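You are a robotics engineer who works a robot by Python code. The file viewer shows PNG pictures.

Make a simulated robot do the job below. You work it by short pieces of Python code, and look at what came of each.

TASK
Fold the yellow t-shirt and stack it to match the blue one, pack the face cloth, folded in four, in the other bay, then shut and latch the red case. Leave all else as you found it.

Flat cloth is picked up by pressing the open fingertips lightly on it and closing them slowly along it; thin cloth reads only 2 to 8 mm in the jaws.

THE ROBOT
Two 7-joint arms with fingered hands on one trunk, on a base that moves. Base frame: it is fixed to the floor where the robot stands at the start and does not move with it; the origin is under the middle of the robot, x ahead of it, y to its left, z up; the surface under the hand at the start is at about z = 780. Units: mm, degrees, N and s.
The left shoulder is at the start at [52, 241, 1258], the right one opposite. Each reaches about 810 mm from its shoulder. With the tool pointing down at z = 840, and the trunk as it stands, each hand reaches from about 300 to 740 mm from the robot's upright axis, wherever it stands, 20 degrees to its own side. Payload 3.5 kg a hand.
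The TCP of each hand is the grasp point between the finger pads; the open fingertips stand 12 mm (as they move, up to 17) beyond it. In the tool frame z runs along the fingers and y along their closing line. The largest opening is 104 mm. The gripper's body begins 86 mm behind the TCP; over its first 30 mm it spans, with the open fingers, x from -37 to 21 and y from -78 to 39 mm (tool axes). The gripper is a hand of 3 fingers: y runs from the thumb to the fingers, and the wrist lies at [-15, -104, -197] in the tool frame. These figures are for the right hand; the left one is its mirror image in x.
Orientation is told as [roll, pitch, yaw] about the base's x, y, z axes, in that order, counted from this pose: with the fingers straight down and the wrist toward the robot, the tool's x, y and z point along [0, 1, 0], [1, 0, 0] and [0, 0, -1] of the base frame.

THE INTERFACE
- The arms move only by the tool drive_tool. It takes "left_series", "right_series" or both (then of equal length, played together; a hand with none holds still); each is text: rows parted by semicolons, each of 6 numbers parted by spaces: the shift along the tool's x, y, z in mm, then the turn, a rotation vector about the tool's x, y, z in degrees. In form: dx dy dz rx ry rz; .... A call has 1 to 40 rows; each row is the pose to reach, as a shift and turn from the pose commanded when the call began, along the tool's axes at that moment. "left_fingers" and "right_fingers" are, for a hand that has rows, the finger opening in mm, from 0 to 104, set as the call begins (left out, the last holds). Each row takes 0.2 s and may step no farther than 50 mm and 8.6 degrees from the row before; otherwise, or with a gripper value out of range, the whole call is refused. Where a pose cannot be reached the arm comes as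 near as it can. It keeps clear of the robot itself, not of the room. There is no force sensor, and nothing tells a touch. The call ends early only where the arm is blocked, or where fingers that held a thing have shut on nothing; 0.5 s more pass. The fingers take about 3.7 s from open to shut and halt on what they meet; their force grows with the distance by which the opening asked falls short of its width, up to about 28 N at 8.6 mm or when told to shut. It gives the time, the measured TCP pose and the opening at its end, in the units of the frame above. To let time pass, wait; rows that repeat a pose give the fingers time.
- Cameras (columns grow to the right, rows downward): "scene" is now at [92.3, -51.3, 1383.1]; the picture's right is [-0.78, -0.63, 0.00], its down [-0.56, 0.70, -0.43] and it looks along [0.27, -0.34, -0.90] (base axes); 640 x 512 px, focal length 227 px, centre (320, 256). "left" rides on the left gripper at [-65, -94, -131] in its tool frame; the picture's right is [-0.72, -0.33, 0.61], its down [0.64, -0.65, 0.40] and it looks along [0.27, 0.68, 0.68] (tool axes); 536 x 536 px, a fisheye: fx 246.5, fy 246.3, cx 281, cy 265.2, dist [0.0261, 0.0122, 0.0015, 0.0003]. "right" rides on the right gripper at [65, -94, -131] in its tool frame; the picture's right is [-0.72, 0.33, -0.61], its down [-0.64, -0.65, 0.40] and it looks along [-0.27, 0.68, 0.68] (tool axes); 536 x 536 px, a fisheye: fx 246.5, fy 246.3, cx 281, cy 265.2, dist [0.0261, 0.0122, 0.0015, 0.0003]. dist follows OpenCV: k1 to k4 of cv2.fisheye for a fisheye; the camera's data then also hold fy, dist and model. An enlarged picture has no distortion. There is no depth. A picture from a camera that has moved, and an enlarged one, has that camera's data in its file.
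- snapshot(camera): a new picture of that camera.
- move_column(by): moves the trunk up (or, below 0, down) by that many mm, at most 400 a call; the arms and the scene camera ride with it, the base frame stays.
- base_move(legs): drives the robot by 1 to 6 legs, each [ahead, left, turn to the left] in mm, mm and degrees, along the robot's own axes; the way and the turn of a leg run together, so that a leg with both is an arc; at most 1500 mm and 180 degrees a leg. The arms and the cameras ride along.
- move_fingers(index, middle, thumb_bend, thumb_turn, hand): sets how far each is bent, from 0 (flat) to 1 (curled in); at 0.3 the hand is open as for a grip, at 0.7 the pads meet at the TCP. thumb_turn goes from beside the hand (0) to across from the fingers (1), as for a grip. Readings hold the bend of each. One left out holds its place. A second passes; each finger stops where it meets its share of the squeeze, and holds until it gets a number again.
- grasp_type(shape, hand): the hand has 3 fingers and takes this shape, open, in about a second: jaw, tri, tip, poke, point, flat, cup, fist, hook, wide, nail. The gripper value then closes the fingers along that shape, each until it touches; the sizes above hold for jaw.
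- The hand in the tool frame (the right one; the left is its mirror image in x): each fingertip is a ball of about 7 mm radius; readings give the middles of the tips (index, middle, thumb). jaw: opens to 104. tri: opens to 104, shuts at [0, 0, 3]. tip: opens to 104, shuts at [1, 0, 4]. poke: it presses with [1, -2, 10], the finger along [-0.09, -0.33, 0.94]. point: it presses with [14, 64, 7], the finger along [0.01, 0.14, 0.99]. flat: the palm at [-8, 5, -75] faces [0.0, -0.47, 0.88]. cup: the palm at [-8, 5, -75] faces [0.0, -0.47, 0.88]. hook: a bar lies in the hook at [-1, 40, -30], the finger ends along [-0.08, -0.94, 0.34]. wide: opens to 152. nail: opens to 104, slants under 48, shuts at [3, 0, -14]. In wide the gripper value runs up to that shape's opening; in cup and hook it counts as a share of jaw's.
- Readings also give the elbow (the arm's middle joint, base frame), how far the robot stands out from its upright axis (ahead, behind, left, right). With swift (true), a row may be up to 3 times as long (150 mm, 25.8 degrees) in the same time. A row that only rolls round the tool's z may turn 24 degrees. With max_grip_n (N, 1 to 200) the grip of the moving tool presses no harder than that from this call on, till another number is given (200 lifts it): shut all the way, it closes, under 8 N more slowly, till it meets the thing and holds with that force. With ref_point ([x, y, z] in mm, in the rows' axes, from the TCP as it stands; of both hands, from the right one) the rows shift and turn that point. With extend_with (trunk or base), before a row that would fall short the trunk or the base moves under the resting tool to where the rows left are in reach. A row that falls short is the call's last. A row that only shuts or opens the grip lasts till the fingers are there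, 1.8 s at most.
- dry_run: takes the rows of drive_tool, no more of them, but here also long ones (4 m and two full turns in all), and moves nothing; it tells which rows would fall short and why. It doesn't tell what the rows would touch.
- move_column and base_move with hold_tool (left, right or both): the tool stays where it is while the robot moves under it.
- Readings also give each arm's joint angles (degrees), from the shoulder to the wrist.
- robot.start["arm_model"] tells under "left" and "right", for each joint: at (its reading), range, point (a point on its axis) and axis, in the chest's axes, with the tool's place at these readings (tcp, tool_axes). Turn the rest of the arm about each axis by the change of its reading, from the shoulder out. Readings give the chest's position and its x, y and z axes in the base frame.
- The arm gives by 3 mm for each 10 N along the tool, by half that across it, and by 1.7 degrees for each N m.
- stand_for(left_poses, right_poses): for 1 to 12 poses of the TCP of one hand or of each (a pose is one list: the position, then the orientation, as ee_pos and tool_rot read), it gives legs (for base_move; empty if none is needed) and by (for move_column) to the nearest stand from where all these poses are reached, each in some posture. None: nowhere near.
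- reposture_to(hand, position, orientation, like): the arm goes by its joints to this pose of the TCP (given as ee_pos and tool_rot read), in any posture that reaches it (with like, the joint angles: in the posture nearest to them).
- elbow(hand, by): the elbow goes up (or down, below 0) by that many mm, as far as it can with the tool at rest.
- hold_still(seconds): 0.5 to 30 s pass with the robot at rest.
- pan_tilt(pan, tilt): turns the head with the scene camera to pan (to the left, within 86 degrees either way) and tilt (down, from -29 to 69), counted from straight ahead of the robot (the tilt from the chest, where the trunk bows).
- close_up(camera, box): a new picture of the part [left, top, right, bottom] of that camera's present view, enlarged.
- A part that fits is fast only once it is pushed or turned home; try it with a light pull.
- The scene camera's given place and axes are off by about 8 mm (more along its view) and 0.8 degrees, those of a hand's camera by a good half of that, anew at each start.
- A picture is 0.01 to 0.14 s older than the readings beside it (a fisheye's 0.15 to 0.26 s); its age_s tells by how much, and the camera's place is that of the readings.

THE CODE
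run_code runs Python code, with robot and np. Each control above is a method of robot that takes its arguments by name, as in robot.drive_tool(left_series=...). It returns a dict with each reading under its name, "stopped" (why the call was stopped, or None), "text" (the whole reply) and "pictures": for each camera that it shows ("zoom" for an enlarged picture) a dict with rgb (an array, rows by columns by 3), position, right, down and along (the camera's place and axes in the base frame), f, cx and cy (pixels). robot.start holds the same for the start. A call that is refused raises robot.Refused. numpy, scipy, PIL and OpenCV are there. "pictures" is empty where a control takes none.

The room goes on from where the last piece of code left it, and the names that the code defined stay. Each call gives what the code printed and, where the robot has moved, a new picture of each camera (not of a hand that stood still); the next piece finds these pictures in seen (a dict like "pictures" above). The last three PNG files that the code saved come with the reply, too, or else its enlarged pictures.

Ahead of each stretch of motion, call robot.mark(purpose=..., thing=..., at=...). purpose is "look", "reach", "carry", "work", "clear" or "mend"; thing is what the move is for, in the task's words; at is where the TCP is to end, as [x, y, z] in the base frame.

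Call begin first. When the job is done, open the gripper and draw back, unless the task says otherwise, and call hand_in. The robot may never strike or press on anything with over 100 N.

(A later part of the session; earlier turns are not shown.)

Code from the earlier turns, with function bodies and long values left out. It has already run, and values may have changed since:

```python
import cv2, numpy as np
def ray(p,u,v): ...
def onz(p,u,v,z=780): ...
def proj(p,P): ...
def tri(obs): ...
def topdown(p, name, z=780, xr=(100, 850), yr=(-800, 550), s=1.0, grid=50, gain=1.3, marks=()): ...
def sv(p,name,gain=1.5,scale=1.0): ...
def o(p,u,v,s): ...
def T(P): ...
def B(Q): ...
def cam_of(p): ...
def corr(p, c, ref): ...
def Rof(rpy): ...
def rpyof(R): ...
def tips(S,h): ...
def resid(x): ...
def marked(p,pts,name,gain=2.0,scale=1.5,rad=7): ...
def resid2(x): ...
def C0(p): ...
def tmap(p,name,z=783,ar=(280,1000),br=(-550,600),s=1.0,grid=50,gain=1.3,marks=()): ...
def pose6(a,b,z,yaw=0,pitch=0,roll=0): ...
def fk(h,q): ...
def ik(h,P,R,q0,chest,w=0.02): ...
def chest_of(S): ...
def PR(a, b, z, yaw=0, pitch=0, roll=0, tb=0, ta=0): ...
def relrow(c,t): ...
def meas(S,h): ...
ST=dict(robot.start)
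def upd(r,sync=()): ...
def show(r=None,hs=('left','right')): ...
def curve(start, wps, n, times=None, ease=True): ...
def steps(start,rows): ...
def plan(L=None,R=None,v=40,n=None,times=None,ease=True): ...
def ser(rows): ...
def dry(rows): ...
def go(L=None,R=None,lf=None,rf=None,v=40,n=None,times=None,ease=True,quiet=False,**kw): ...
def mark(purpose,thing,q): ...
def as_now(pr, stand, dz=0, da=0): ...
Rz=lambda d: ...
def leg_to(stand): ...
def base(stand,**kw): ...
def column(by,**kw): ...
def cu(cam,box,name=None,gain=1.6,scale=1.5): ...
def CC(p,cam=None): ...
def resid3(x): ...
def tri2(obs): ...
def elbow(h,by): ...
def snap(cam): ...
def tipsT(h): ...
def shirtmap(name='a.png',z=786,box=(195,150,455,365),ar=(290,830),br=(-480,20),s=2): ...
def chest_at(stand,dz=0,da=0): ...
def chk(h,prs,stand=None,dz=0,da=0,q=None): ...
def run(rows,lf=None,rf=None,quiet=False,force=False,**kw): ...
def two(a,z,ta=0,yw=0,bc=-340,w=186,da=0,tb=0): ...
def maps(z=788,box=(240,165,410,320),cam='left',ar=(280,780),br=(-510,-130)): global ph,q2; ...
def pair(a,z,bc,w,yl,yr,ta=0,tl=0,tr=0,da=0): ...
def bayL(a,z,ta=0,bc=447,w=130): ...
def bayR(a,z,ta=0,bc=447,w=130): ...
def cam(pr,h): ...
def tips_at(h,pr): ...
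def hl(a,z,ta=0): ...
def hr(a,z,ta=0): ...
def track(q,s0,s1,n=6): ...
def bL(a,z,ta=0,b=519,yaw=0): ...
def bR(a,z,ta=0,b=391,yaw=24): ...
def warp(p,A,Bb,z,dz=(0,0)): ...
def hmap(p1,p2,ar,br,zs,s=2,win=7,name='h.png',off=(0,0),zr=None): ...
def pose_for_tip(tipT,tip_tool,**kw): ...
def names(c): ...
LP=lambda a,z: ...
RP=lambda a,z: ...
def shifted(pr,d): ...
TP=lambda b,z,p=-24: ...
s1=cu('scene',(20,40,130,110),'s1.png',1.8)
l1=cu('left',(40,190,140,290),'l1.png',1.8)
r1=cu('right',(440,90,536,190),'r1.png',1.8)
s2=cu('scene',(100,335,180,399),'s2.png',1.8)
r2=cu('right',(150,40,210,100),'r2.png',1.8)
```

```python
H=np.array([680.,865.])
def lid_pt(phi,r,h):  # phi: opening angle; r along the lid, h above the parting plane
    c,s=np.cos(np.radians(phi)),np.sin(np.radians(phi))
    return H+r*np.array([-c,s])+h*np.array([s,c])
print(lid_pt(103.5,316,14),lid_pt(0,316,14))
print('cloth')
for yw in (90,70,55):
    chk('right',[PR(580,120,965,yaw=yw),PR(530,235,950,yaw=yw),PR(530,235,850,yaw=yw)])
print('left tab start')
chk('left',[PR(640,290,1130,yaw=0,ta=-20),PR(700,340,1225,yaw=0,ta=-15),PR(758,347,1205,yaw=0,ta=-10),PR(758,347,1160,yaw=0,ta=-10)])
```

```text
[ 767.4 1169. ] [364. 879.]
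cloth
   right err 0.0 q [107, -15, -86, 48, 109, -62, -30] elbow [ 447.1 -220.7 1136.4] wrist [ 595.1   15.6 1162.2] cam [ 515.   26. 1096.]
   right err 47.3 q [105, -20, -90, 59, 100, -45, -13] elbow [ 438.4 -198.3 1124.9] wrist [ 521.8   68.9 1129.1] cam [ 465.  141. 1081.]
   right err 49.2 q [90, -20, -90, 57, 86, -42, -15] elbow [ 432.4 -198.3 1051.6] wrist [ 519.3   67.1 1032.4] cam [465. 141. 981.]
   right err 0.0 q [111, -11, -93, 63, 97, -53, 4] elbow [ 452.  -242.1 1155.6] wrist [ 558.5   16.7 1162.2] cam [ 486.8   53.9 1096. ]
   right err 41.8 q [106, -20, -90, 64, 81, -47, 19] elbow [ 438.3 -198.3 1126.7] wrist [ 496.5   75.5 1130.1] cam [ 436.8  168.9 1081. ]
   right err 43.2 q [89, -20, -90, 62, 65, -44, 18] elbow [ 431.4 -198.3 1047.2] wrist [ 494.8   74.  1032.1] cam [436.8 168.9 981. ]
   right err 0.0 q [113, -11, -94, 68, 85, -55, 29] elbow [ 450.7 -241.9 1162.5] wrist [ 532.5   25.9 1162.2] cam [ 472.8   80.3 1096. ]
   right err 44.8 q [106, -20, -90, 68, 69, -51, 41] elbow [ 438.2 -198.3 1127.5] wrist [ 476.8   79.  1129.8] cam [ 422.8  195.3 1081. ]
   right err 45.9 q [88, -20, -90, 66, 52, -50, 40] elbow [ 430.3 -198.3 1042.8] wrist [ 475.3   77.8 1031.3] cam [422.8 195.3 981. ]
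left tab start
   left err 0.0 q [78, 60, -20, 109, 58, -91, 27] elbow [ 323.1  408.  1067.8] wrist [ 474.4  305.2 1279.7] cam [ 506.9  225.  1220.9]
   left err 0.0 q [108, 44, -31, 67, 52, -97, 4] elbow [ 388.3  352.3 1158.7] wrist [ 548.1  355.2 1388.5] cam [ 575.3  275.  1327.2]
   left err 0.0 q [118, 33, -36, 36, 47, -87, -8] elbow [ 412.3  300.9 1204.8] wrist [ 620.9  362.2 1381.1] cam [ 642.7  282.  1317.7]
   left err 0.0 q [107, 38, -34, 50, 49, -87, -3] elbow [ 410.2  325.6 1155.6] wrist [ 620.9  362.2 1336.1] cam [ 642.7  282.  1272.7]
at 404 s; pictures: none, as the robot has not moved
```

```python
print({k:v for k,v in robot.start.items() if 'chest' in k or 'stand' in k or 'column' in k})
print({k:v for k,v in ST.items() if 'chest' in k or 'stand' in k or 'column' in k or 'out' in k})
print([j['range'] for j in robot.start['arm_model']['left']['joints']] if 'joints' in robot.start['arm_model']['left'] else robot.start['arm_model']['left'].keys())
t50=[0,-32,3.3]
def thumbpose(a,b,z,yaw,p,t=t50): return pose_for_tip((a,b,z),t,yaw=yaw,pitch=p)
def lidposes(yaw_end):
    out=[]
    for phi,p,f in [(103.5,-10,0),(75,-20,0.2),(45,-30,0.6),(20,-38,0.9),(0,-42,1)]:
        q=lid_pt(phi,303,4); out.append(thumbpose(q[0],347,q[1],yaw_end*f,p))
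    return out
for stand,dz,da in [((60,-20,15),0,0),((60,-20,15),120,-45),((0,-20,10),60,-22)]:
    print('==',stand,dz)
    if dz==0: chk('right',[PR(530,235,950,yaw=90),PR(530,235,850,yaw=90)],stand=stand,dz=dz,da=da)
    print('lid L');chk('left',lidposes(25),stand=stand,dz=dz,da=da)
    print('latch L');chk('left',[thumbpose(328,489,812,30,-48),thumbpose(368,489,880,30,-48)],stand=stand,dz=dz,da=da)
    print('latch R');chk('right',[thumbpose(328,208,812,50,-48),thumbpose(368,208,880,50,-48)],stand=stand,dz=dz,da=da)
```

```text
{'stands out': [540.0, 240.0, 300.0, 510.0], 'chest position': [31.9, 0.1, 1259.4], 'chest axes': [[0.9961, 0.0, -0.0886], [0.0, 1.0, 0.0], [0.0886, 0.0, 0.9961]]}
{'stands out': [600.0, 240.0, 560.0, 320.0], 'chest position': [114.8, -125.5, 1114.5], 'chest axes': [[0.9367, -0.2784, -0.2123], [0.2849, 0.9586, -0.0001], [0.2035, -0.0604, 0.9772]], "left joints allow a turn about the tool's z of": [210.0, -120.0], "right joints allow a turn about the tool's z of": [140.0, -40.0], 'right hand out of reach, approached as far as the arm can': 'row 6 (row 6: joint 2 at its end (1 is at the shoulder); short by 8.0 mm and 1.0 degrees)'}
dict_keys(['at', 'range', 'point', 'axis', 'slides', 'tcp', 'tool_axes'])
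== (60, -20, 15) 0
   right err 0.0 q [109, 5, -92, 77, 98, -53, -3] elbow [ 504.3 -146.3 1143.2] wrist [ 545.1  130.6 1147.2] cam [ 465.  141. 1081.]
   right err 0.0 q [99, 4, -98, 76, 91, -44, -4] elbow [ 504.5 -143.  1090.4] wrist [ 545.1  130.6 1047.2] cam [465. 141. 981.]
lid L
   left err 23.9 q [121, 2, -53, 11, 61, -63, -7] elbow [ 365.2  297.7 1222. ] wrist [ 619.   354.4 1325.6] cam [ 670.2  282.  1280.2]
   left err 90.1 q [130, 4, -56, 5, 66, -84, -10] elbow [ 341.8  299.7 1266.9] wrist [ 574.8  385.4 1396.3] cam [ 507.3  273.2 1263.7]
   left err 220.9 q [130, 8, -67, 5, 73, -99, -7] elbow [ 339.   319.9 1261.8] wrist [ 564.4  425.6 1389.9] cam [ 368.7  252.9 1167.4]
   left err 315.6 q [118, 17, -73, 5, 84, -98, -13] elbow [ 349.2  366.8 1198.4] wrist [ 576.3  514.2 1269.4] cam [ 300.   236.6 1040. ]
   left err 281.6 q [34, 4, 55, 5, 133, -112, -169] elbow [201.5 310.5 838.3] wrist [295.6 350.9 577.8] cam [281.3 230.6 927.3]
latch L
   left err 0.0 q [19, 94, -73, 134, -59, -79, 135] elbow [  21.   530.9 1105.7] wrist [149.5 403.2 892.3] cam [238.1 362.1 855.8]
   left err 2.7 q [28, 100, -66, 141, -45, -72, 128] elbow [  16.4  528.3 1140.4] wrist [189.5 405.7 957.8] cam [278.1 362.1 923.8]
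latch R
   right err 0.0 q [44, 5, -101, 117, -51, -78, 75] elbow [ 362.3 -185.5  849.3] wrist [212.6  47.1 892.4] cam [187.4 141.5 855.8]
   right err 0.0 q [51, 5, -92, 126, -38, -80, 66] elbow [ 397.1 -176.6  874.1] wrist [252.6  47.1 960.4] cam [227.4 141.5 923.8]
== (60, -20, 15) 120
lid L
   left err 31.8 q [108, 2, -46, 11, 54, -51, -9] elbow [ 338.7  290.  1279.2] wrist [ 608.2  350.4 1324.8] cam [ 670.2  282.  1280.2]
   left err 92.8 q [116, 4, -49, 5, 61, -71, -14] elbow [ 326.3  300.3 1319.8] wrist [ 582.5  394.  1382.6] cam [ 507.3  273.2 1263.7]
   left err 220.2 q [112, 11, -57, 5, 71, -83, -14] elbow [ 322.5  331.7 1296.6] wrist [ 569.5  455.6 1341. ] cam [ 368.7  252.9 1167.4]
   left err 261.1 q [41, 6, 53, 5, 127, -98, -165] elbow [184.9 317.8 977.1] wrist [304.4 376.7 731. ] cam [ 300.   236.6 1040. ]
   left err 196.1 q [34, 2, 95, 5, 91, -99, -169] elbow [140.5 291.2 949.9] wrist [238.2 324.1 689.6] cam [281.3 230.6 927.3]
latch L
   left err 0.0 q [20, 71, -71, 106, -64, -72, 137] elbow [   0.5  498.3 1109.4] wrist [149.5 403.2 892.3] cam [238.1 362.1 855.8]
   left err 0.0 q [26, 77, -67, 117, -53, -68, 127] elbow [   5.1  511.  1141.3] wrist [189.5 403.3 960.3] cam [278.1 362.1 923.8]
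latch R
   right err 0.0 q [24, 6, -82, 92, 107, 46, -91] elbow [ 237.3 -228.5  934.8] wrist [212.6  47.1 892.3] cam [187.4 141.5 855.8]
   right err 0.0 q [32, 9, -80, 104, 125, 49, -105] elbow [ 278.4 -231.3  947. ] wrist [252.6  47.1 960.3] cam [227.4 141.5 923.8]
== (0, -20, 10) 60
lid L
   left err 51.1 q [111, 4, -24, 11, 31, -53, -9] elbow [ 319.   289.1 1242.4] wrist [ 585.   345.  1309.3] cam [ 670.2  282.  1280.2]
   left err 71.3 q [121, 7, -27, 5, 36, -72, -12] elbow [ 300.   299.  1290.6] wrist [ 554.2  379.5 1375.6] cam [ 507.3  273.2 1263.7]
   left err 201.2 q [119, 11, -41, 5, 46, -87, -7] elbow [ 299.9  315.3 1279.7] wrist [ 549.2  416.  1357.7] cam [ 368.7  252.9 1167.4]
   left err 286.0 q [108, 11, -58, 5, 55, -84, 1] elbow [ 317.7  315.6 1215.4] wrist [ 575.7  421.1 1240.4] cam [ 300.   236.6 1040. ]
   left err 228.4 q [39, 2, -76, 5, -85, -102, 169] elbow [173.4 235.2 902.9] wrist [293.4 269.6 652.3] cam [281.3 230.6 927.3]
latch L
   left err 0.0 q [18, 81, -65, 118, -55, -75, 133] elbow [  -1.   520.8 1097. ] wrist [149.5 403.2 892.3] cam [238.1 362.1 855.8]
   left err 0.0 q [24, 86, -60, 126, -43, -70, 124] elbow [   3.   527.3 1128.2] wrist [189.5 403.3 960.3] cam [278.1 362.1 923.8]
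latch R
   right err 0.1 q [-11, -20, -37, 101, 25, -13, -54] elbow [   7.2 -142.6  905.9] wrist [212.6  47.  892.2] cam [187.4 141.5 855.8]
   right err 0.0 q [-2, -20, -40, 109, 0, -26, -24] elbow [  49.4 -134.3  895.8] wrist [252.6  47.  960.3] cam [227.4 141.5 923.8]
at 404 s; pictures: none, as the robot has not moved
```

```python
mark('carry','face cloth',(525,235,850))
Lp=[PR(615,172,1070,yaw=-10,pitch=-17),PR(635,150,1140,yaw=-15,pitch=-25)]
Rp=[PR(608,-6,915,yaw=84),PR(610,0,965,yaw=76)]
chk('left',Lp);chk('right',Rp)
go(L=Lp,R=Rp,lf=50,v=25)
print(ST['right_fingertips'])
ps=cu('scene',(220,150,370,270),'s.png',1.8)
```

```text
left err 0.0 q [73, 52, -26, 124, 56, -93, 37] elbow [ 347.5  383.8 1037.4] wrist [ 462.5  214.3 1228.1] cam [ 477.5  130.2 1167.8]
   left err 0.0 q [82, 47, -26, 118, 57, -91, 32] elbow [ 375.7  365.  1059.7] wrist [ 467.   210.7 1274.7] cam [ 482.4  123.6 1219. ]
   right err 0.0 q [103, 10, -90, 74, 104, -55, -24] elbow [ 467.2 -350.9 1112.3] wrist [ 612.1 -111.4 1112.2] cam [ 533.5  -92.7 1046. ]
   right err 0.0 q [109, 10, -90, 77, 103, -56, -11] elbow [ 465.  -350.1 1146.8] wrist [ 599.4 -105.  1162.2] cam [ 524.2  -75.5 1096. ]
left tcp [ 634.6  150.3 1139.7] err [-0.4  0.3 -0.3] rpyT [ -0.1 -24.8 -14.7] w 48.4 elbow [ 377.1  364.1 1059. ] q [82, 47, -26, 118, 57, -92, 32]
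right tcp [610.1   0.2 965. ] err [0.1 0.2 0. ] rpyT [-0.2  0.1 76.1] w 0.0 elbow [ 464.4 -349.5 1151. ] q [110, 9, -92, 77, 104, -55, -11]
t 406.0 base [ 69.8 -86.6] 0.0 chest [ 146.2  -87.8 1113.5] travel [-208.0, 546.0]
[[6.1, 2.2, 3.4], [-10.8, 1.9, 5.2], [0.2, -21.1, 3.6]]
at 406 s; pictures: scene, right, left, s.png
```

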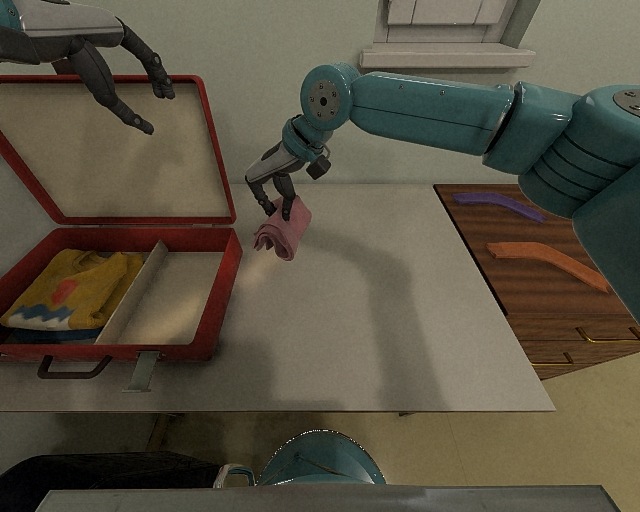

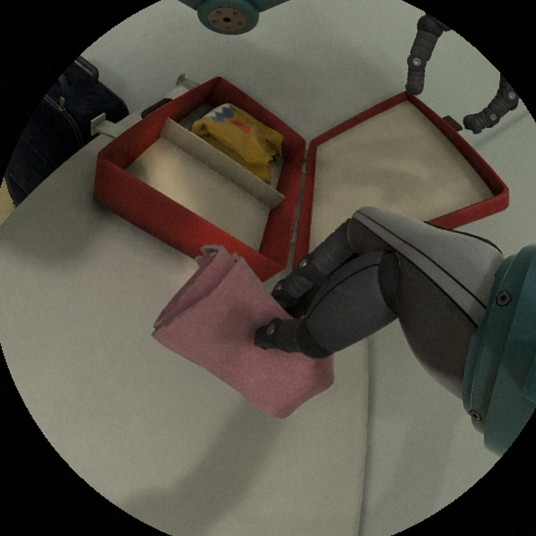

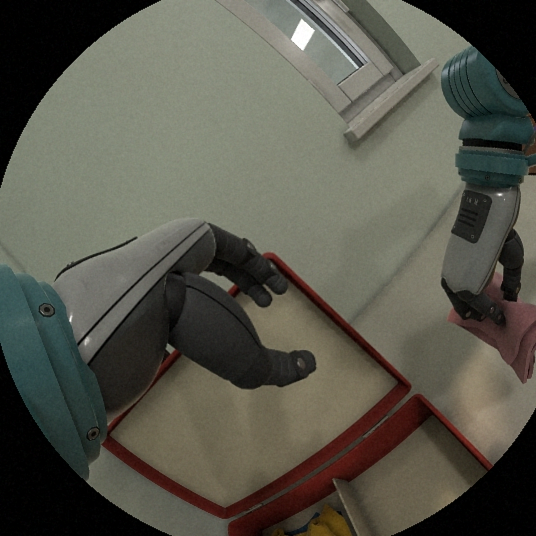

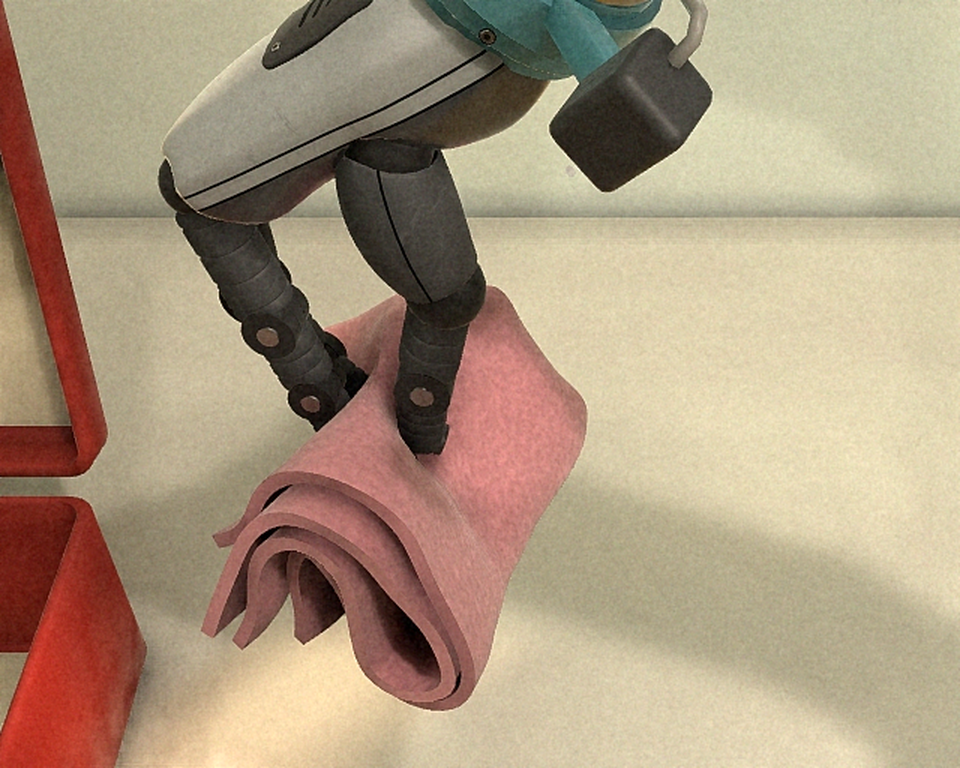

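```python
print(track((610,0),(69.8,-86.6,0),(10,-12,15)),track((377,364),(69.8,-86.6,0),(10,-12,15)),track((690,140),(69.8,-86.6,0),(10,-12,15)))
base((10,-12,15))
print(ST['right_fingertips'])
ps=cu('scene',(200,170,400,330),'s.png',1.8)
```

```text
[[610.0, 0.0], [593.0, 43.0], [574.0, 86.0], [554.0, 128.0], [532.0, 170.0], [509.0, 211.0]] [[377.0, 364.0], [341.0, 394.0], [304.0, 423.0], [267.0, 451.0], [229.0, 478.0], [190.0, 503.0]] [[690.0, 140.0], [665.0, 187.0], [639.0, 233.0], [611.0, 279.0], [581.0, 324.0], [550.0, 367.0]]
left tcp [ 496.2  362.2 1139.8] err [0. 0. 0.] rpyT [ -0.1 -24.8   0.3] w 48.4 elbow [ 192.5  501.3 1059. ] q [82, 47, -26, 118, 57, -92, 32]
right tcp [511.1 210.7 964.9] err [0. 0. 0.] rpyT [-0.2  0.1 91. ] w 0.0 elbow [ 460.8 -164.9 1151. ] q [110, 9, -92, 77, 104, -55, -11]
t 407.7 base [ 10.5 -12.6] 14.9 chest [  85.5    6.1 1113.5] travel [-207.0, 547.0]
[[6.3, 2.9, 4.2], [-10.8, 1.9, 5.2], [2.1, -21.0, 4.2]]
at 408 s; pictures: scene, right, left, s.png
```

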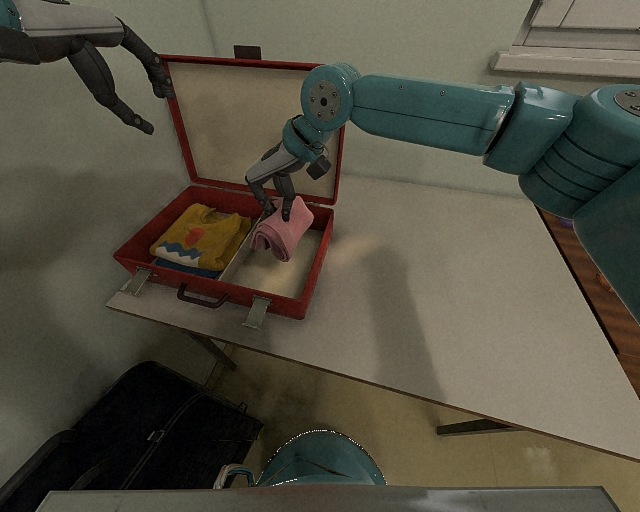

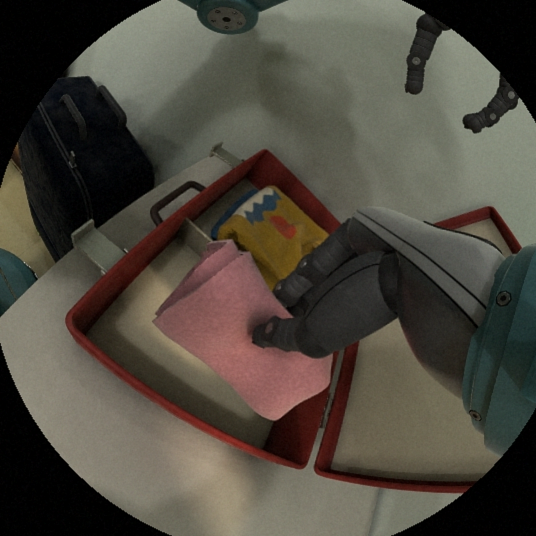

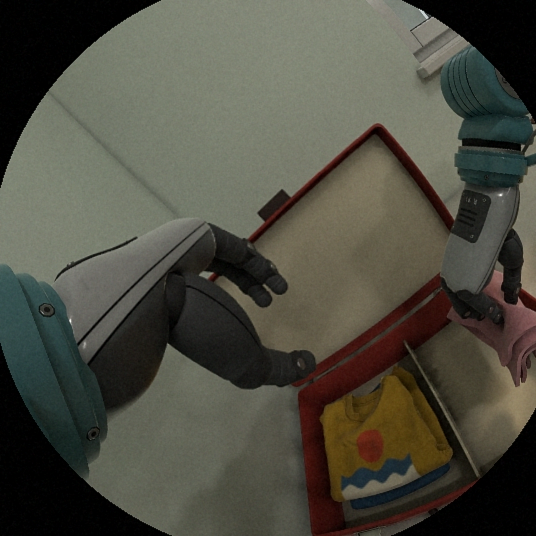

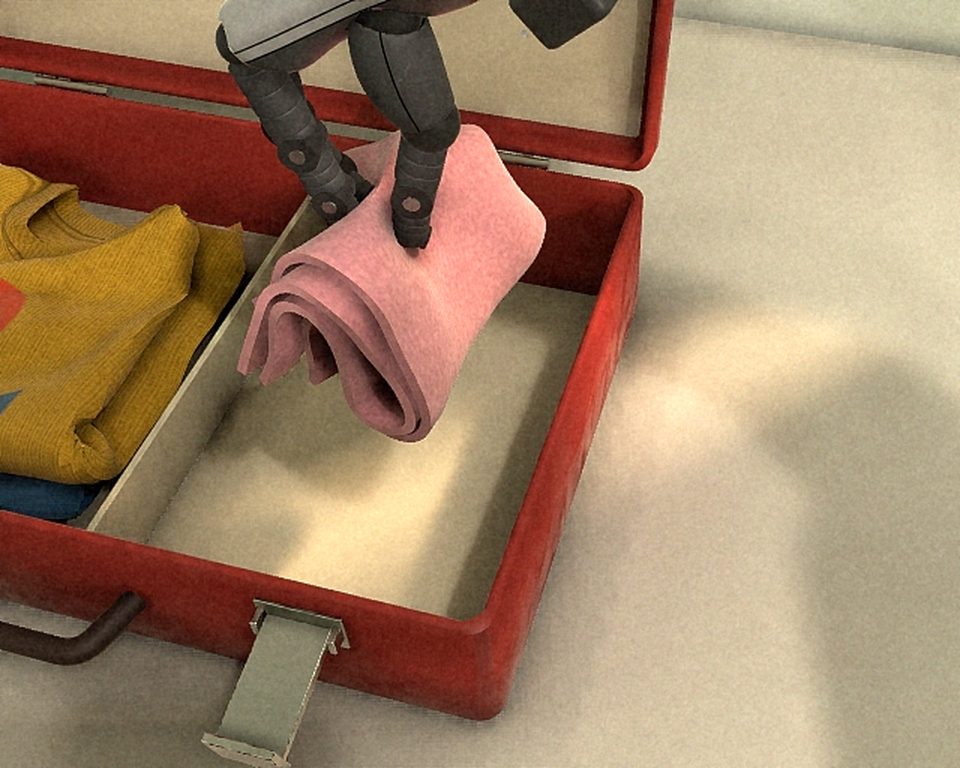

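```python
Rp=[PR(525,208,905,yaw=90),PR(531,212,860,yaw=90,pitch=-5),PR(531,228,845,yaw=90,pitch=-13),PR(531,243,842,yaw=90,pitch=-20)]
chk('right',Rp)
go(R=Rp,v=18)
mark('clear','face cloth',(531,240,900))
go(R=[PR(531,245,846,yaw=90,pitch=-19),PR(531,243,868,yaw=90,pitch=-15),PR(531,235,910,yaw=88,pitch=-10)],rf=60,n=11,ease=False)
ps=cu('scene',(210,205,350,317),'s.png',1.8)
pr_=cu('right',(90,240,330,480),'r.png',1.8)
```

```text
right err 0.0 q [104, 10, -95, 75, 101, -50, -13] elbow [ 463.9 -165.3 1118. ] wrist [ 540.1  103.5 1102.2] cam [ 460.  114. 1036.]
   right err 0.0 q [98, 11, -95, 75, 98, -42, -17] elbow [ 464.4 -174.6 1082.9] wrist [ 546.1   90.7 1047.3] cam [466.  106.9 982.3]
   right err 0.0 q [92, 13, -93, 75, 98, -34, -21] elbow [ 461.6 -181.8 1054.8] wrist [ 546.1   81.8 1013.6] cam [466.  106.9 951.5]
   right err 0.0 q [87, 13, -90, 74, 100, -29, -28] elbow [ 456.7 -184.9 1031.4] wrist [546.1  77.4 991.6] cam [466.  109.9 932.9]
right tcp [531.3 242.5 842.4] err [ 0.3 -0.5  0.4] rpyT [  0.2 -20.1  90. ] w 0.0 elbow [ 456.3 -185.  1028. ] q [87, 13, -88, 74, 99, -30, -28]
t 410.6 base [ 10.3 -12.4] 14.9 chest [  85.8    6.  1112.6] travel [-207.0, 547.0]
right tcp [530.5 234.7 909.6] err [-0.5 -0.3 -0.4] rpyT [  0.2 -10.   87.7] w 61.5 elbow [ 465. -172. 1099.] q [101, 11, -92, 76, 98, -41, -12]
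t 413.1 base [ 10.3 -12.4] 14.9 chest [  85.6    6.1 1112.7] travel [-207.0, 547.0]
at 413 s; pictures: scene, right, s.png, r.png
```

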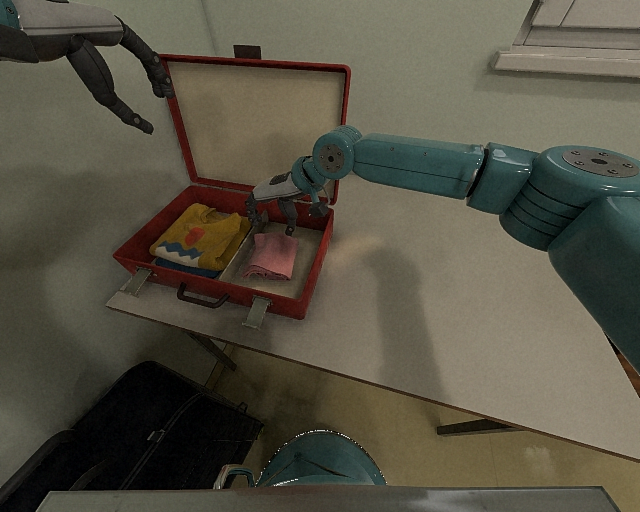

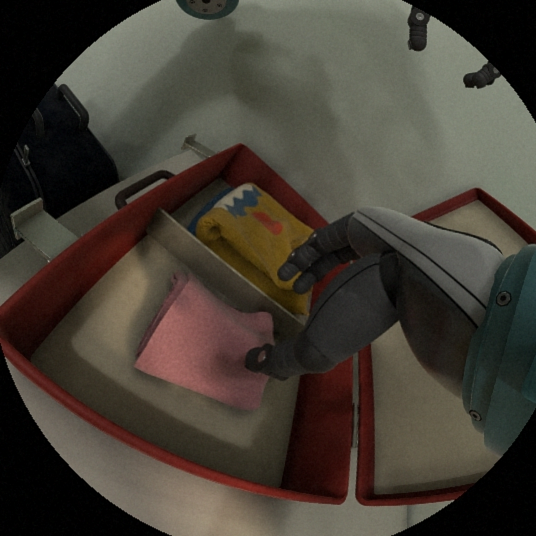

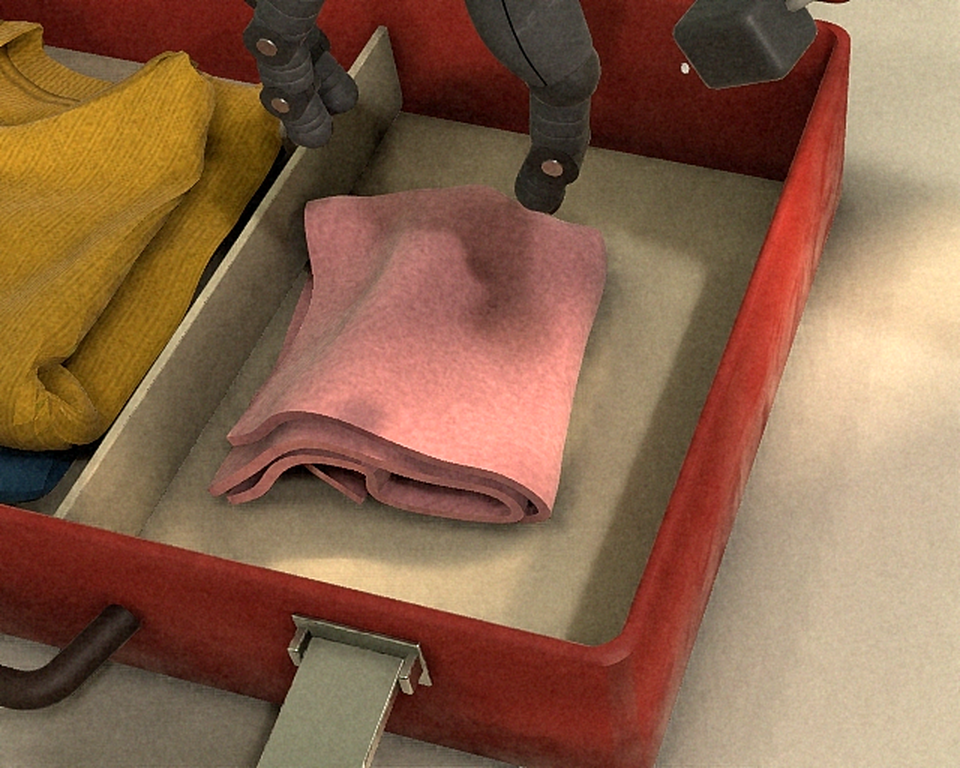

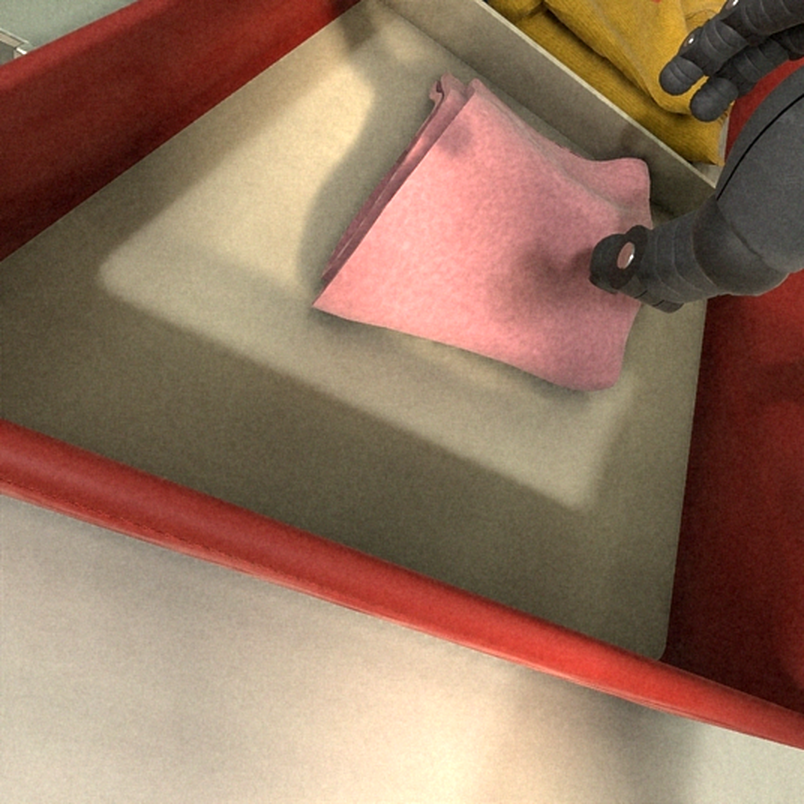

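```python
tmap(ps,'a.png',z=797,ar=(430,660),br=(120,340),s=4,grid=10,gain=1.8)
tmap(pr_,'b.png',z=800,ar=(430,660),br=(120,340),s=4,grid=10,gain=1.8)
print('fold near',tri2([o(ps,551,517,1.5),o(pr_,315,306,1.5)]))
print('top corner',tri2([o(ps,229,437,1.5),o(pr_,474,80,1.5)]))
print('far L',tri2([o(ps,306,205,1.5),o(pr_,642,160,1.5)]))
print('tuck',T(onz(ps,362/1.5,500/1.5,786)), 'foot',T(onz(ps,232/1.5,503/1.5,786)))
s4=cu('scene',(238,255,298,290),'s4.png',2.0)
```

```text
fold near (array([477.4, 187.8, 787.5]), array([1.5, 1.5]))
top corner (array([470.5, 305.2, 803.5]), array([0.9, 0.9]))
far L (array([576.8, 322.7, 814.1]), array([1., 1.]))
tuck [471.2 256.  786. ] foot [457.9 300.8 786. ]
at 413 s; pictures: a.png, b.png, s4.png
```

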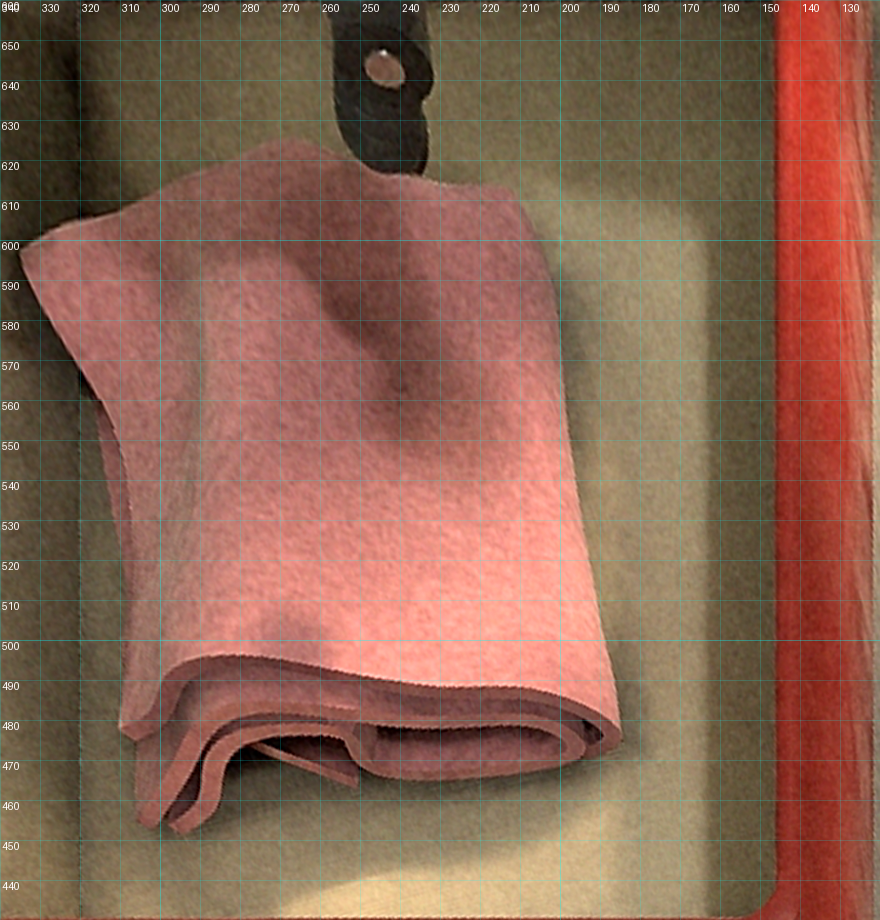

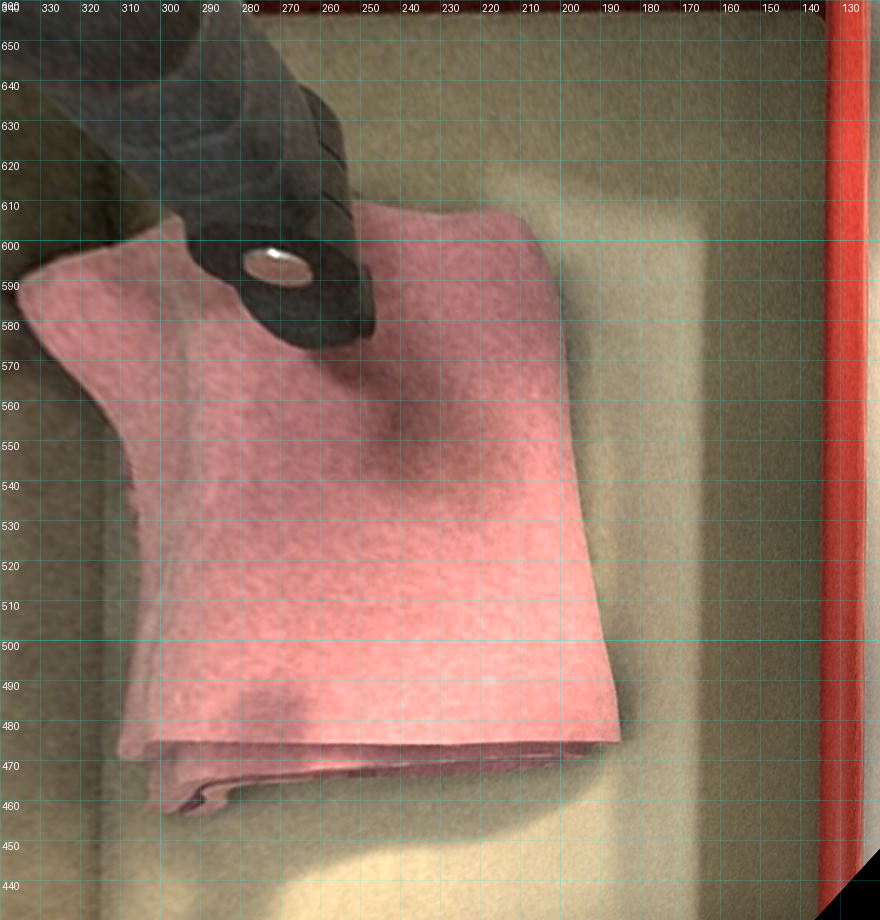

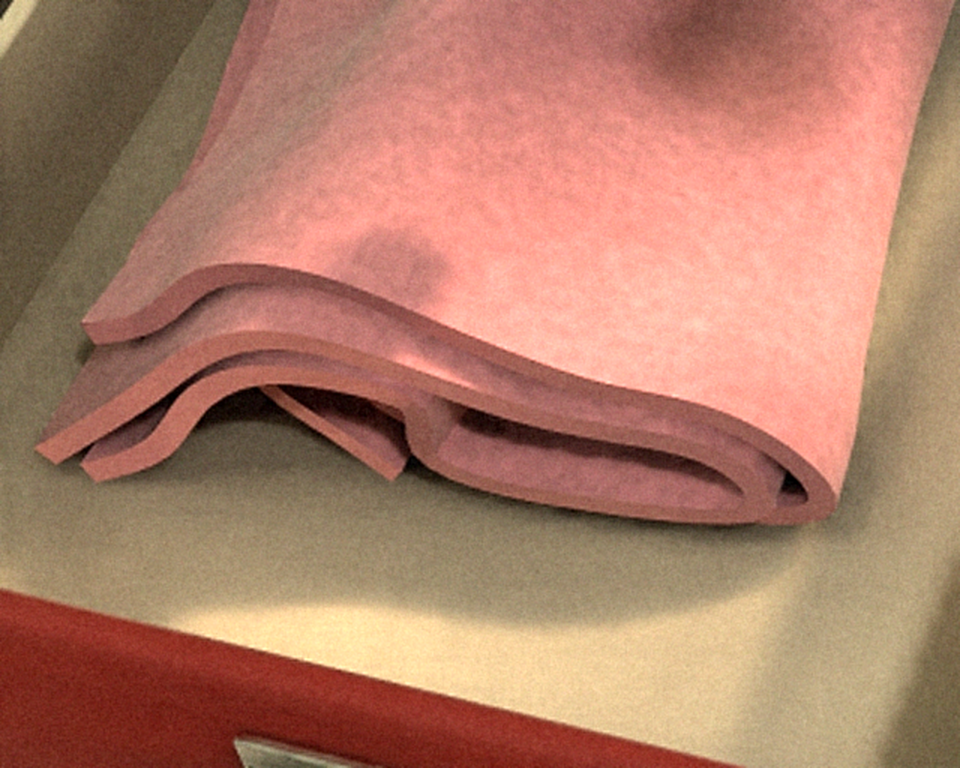

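```python
mark('mend','face cloth',(538,172,805))
Rp=[PR(533,230,885,yaw=52,pitch=-5),PR(537,223,845,yaw=18,pitch=-1),PR(538,221,820,yaw=8,pitch=-0.5),PR(538,221,805,yaw=8,pitch=-0.5)]
chk('right',Rp+[PR(538,172,805,yaw=0)])
go(R=Rp,v=20)
print(tipsT('right'))
ps=cu('scene',(210,205,350,317),'s.png',1.8)
```

```text
right err 0.0 q [98, 8, -92, 86, 54, -58, 52] elbow [ 461.  -154.1 1087. ] wrist [ 470.3  125.3 1072.4] cam [ 417.1  187.2 1007.3]
   right err 0.0 q [95, -3, -94, 78, 46, -79, 84] elbow [ 442.6 -103.  1069.5] wrist [ 439.1  175.4 1040.4] cam [425.4 255.1 974.3]
   right err 0.0 q [92, -6, -96, 73, 44, -83, 92] elbow [ 432.1  -85.9 1054.9] wrist [ 435.   191.4 1016.3] cam [434.7 272.1 950.2]
   right err 0.0 q [91, -7, -97, 72, 43, -81, 93] elbow [ 429.8  -84.7 1047. ] wrist [ 435.   191.4 1001.3] cam [434.7 272.1 935.2]
   right err 0.0 q [91, 0, -96, 82, 43, -89, 101] elbow [ 444.6 -119.3 1045.5] wrist [ 433.6  157.  1002.2] cam [444. 237. 936.]
right tcp [537.7 221.2 808.8] err [-0.3  0.2  3.8] rpyT [ 0.2 -0.8  7.9] w 60.8 elbow [ 429.   -85.7 1047. ] q [91, -7, -96, 72, 42, -82, 92]
t 416.6 base [ 10.2 -12.4] 14.9 chest [  84.5    5.6 1114.2] travel [-207.0, 547.0]
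[[574.4 232.4 804.9]
 [574.5 215.7 806.5]
 [498.9 216.3 805.4]]
at 417 s; pictures: scene, right, s.png
```

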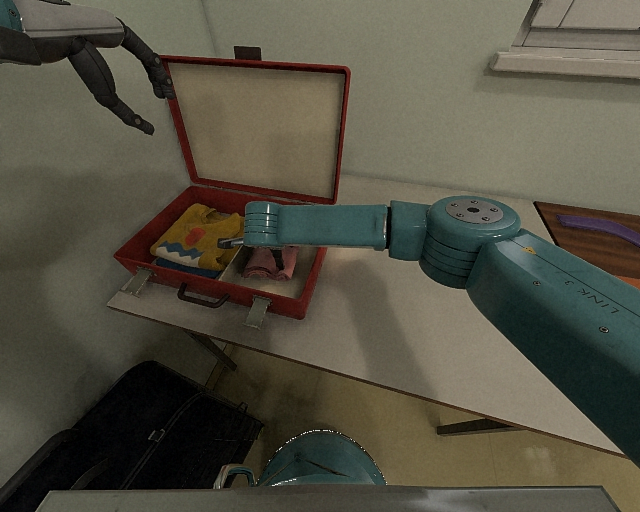

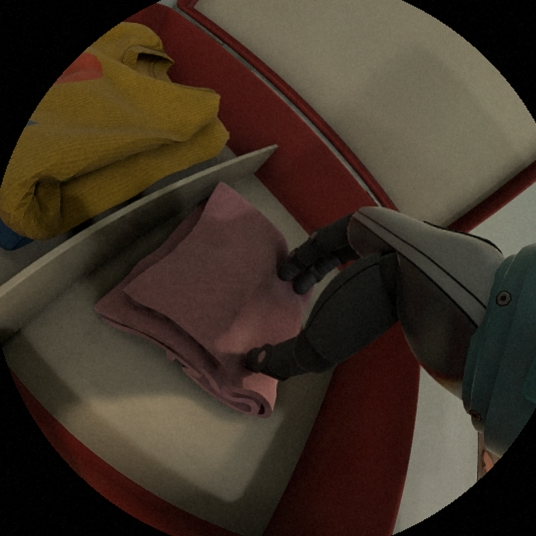

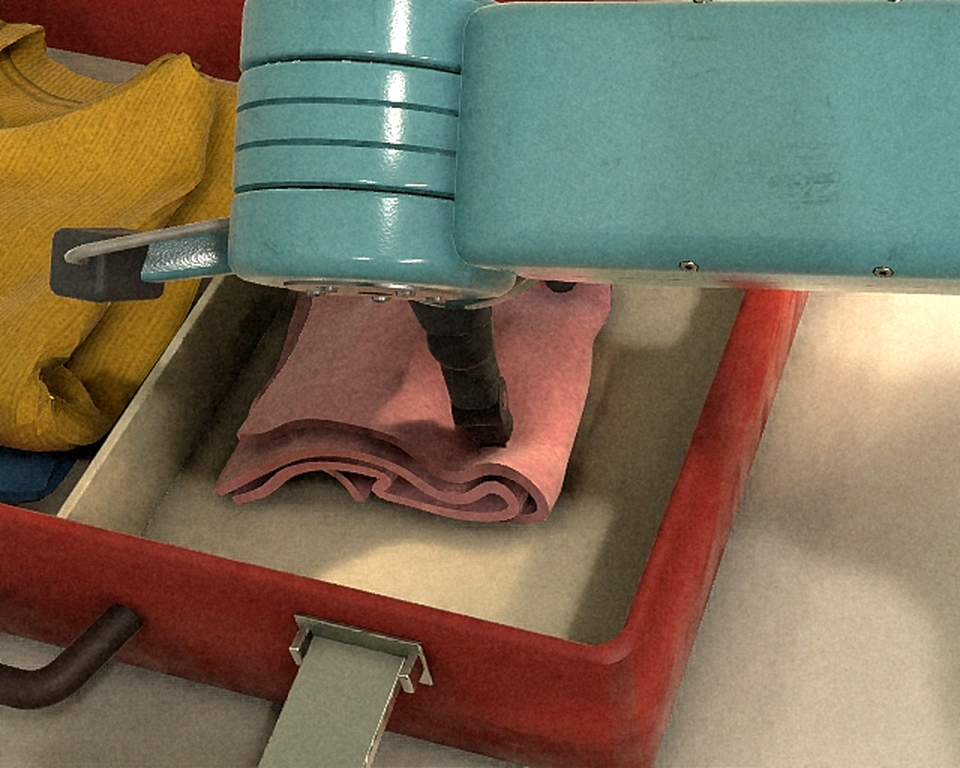

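```python
go(R=[PR(538,216,807.5,yaw=7,pitch=-0.5),PR(538,171,807.5,yaw=1,pitch=-0.5)],v=10)
ps=cu('scene',(225,215,335,303),'s.png',1.8)
pr_=cu('right',(80,170,330,420),'r.png',2.2)
```

```text
right tcp [537.9 172.  809.6] err [-0.1  1.   2.1] rpyT [ 0.1 -0.5  0.8] w 59.8 elbow [ 442.3 -123.5 1031. ] q [88, 1, -92, 83, 38, -91, 98]
t 418.5 base [ 10.3 -12.4] 14.9 chest [  85.     6.1 1113.6] travel [-207.0, 547.0]
at 418 s; pictures: scene, right, s.png, r.png
```

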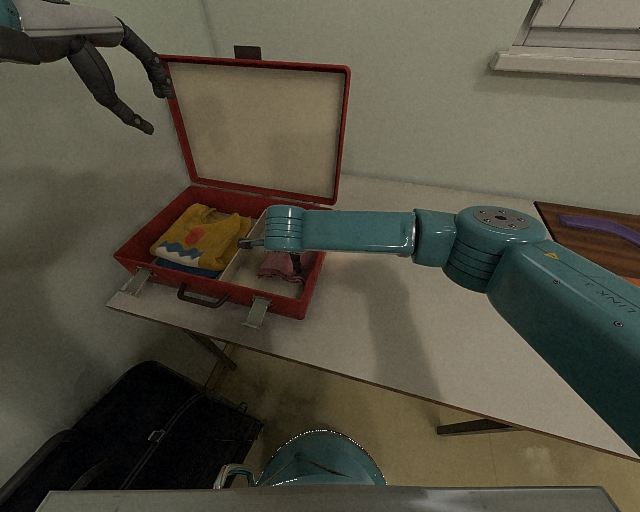

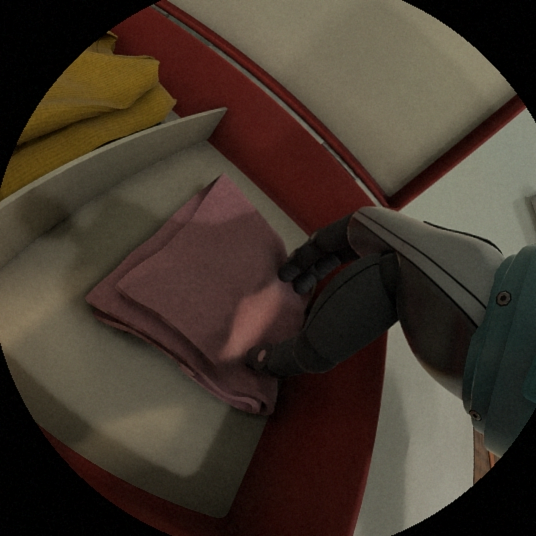

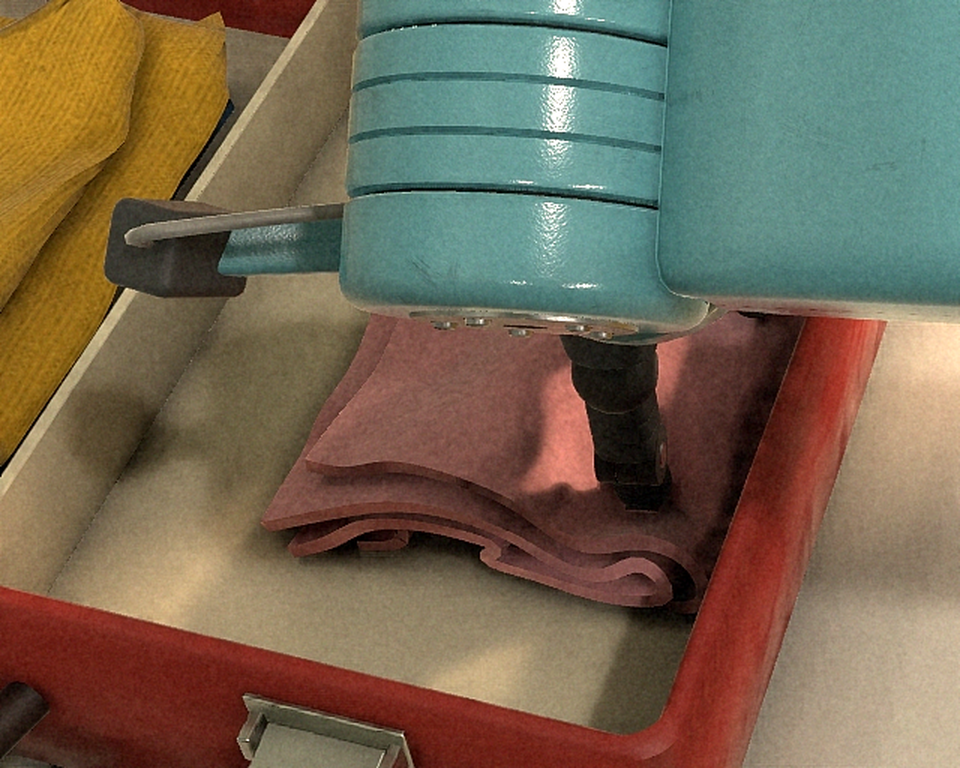

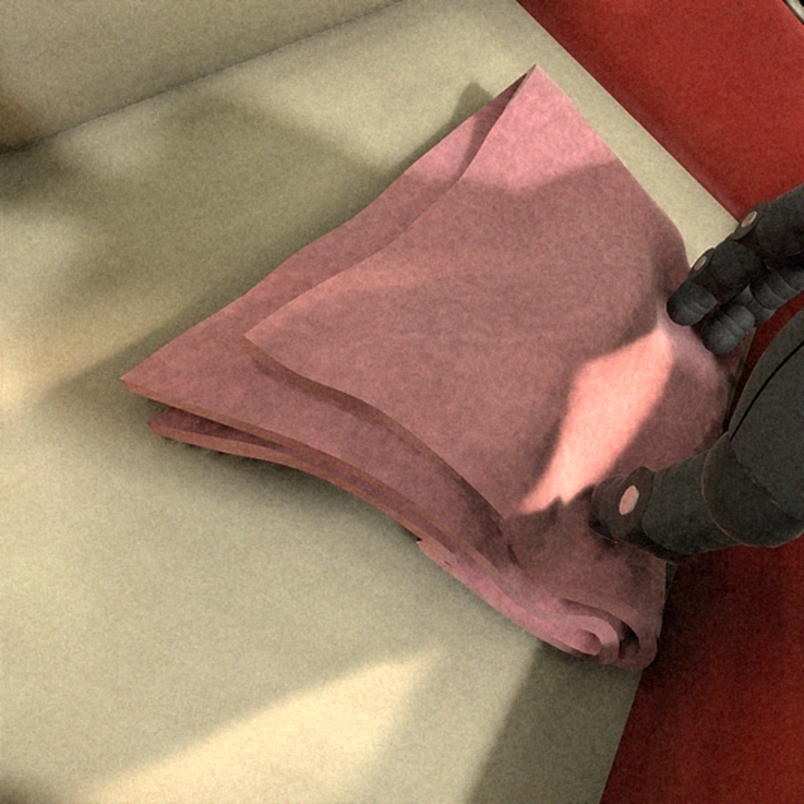

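```python
s4=cu('scene',(250,258,310,292),'s4.png',2.6)
r4=cu('right',(75,270,215,390),'r.png',2.6)
```

```text
at 418 s; pictures: s4.png, r.png
```

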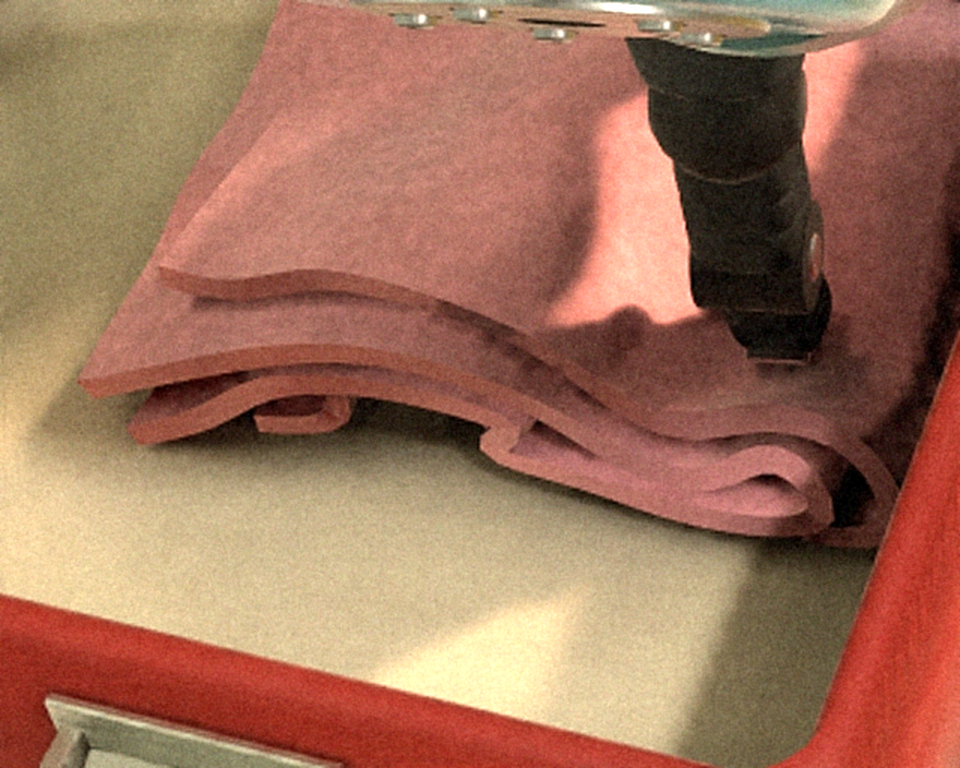

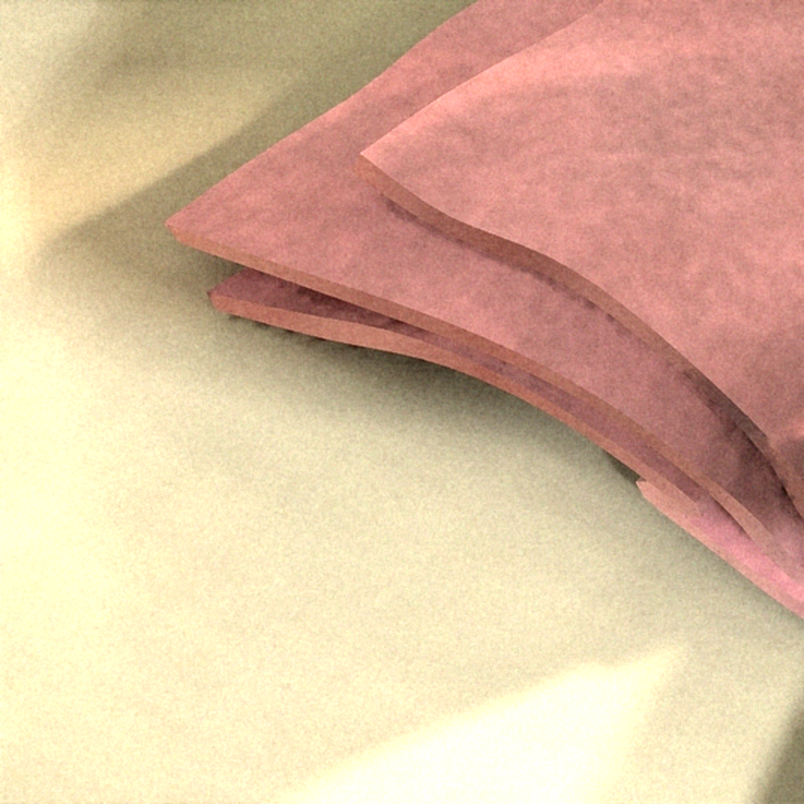

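```python
mark('mend','face cloth',(582,171,808))
go(R=[PR(582,170,808.2,yaw=0,pitch=-0.5)],v=9)
s4=cu('scene',(250,245,320,290),'s4.png',2.6)
pr_=cu('right',(60,160,330,430),'r.png',2.4)
```

```text
right tcp [581.4 170.6 810. ] err [-0.6  0.6  1.8] rpyT [ 0.2 -0.5  0.2] w 60.8 elbow [ 442.7 -121.3 1038. ] q [89, 1, -92, 74, 40, -85, 92]
t 420.3 base [ 10.3 -12.4] 14.9 chest [  84.7    5.9 1114. ] travel [-207.0, 547.0]
at 420 s; pictures: scene, right, s4.png, r.png
```

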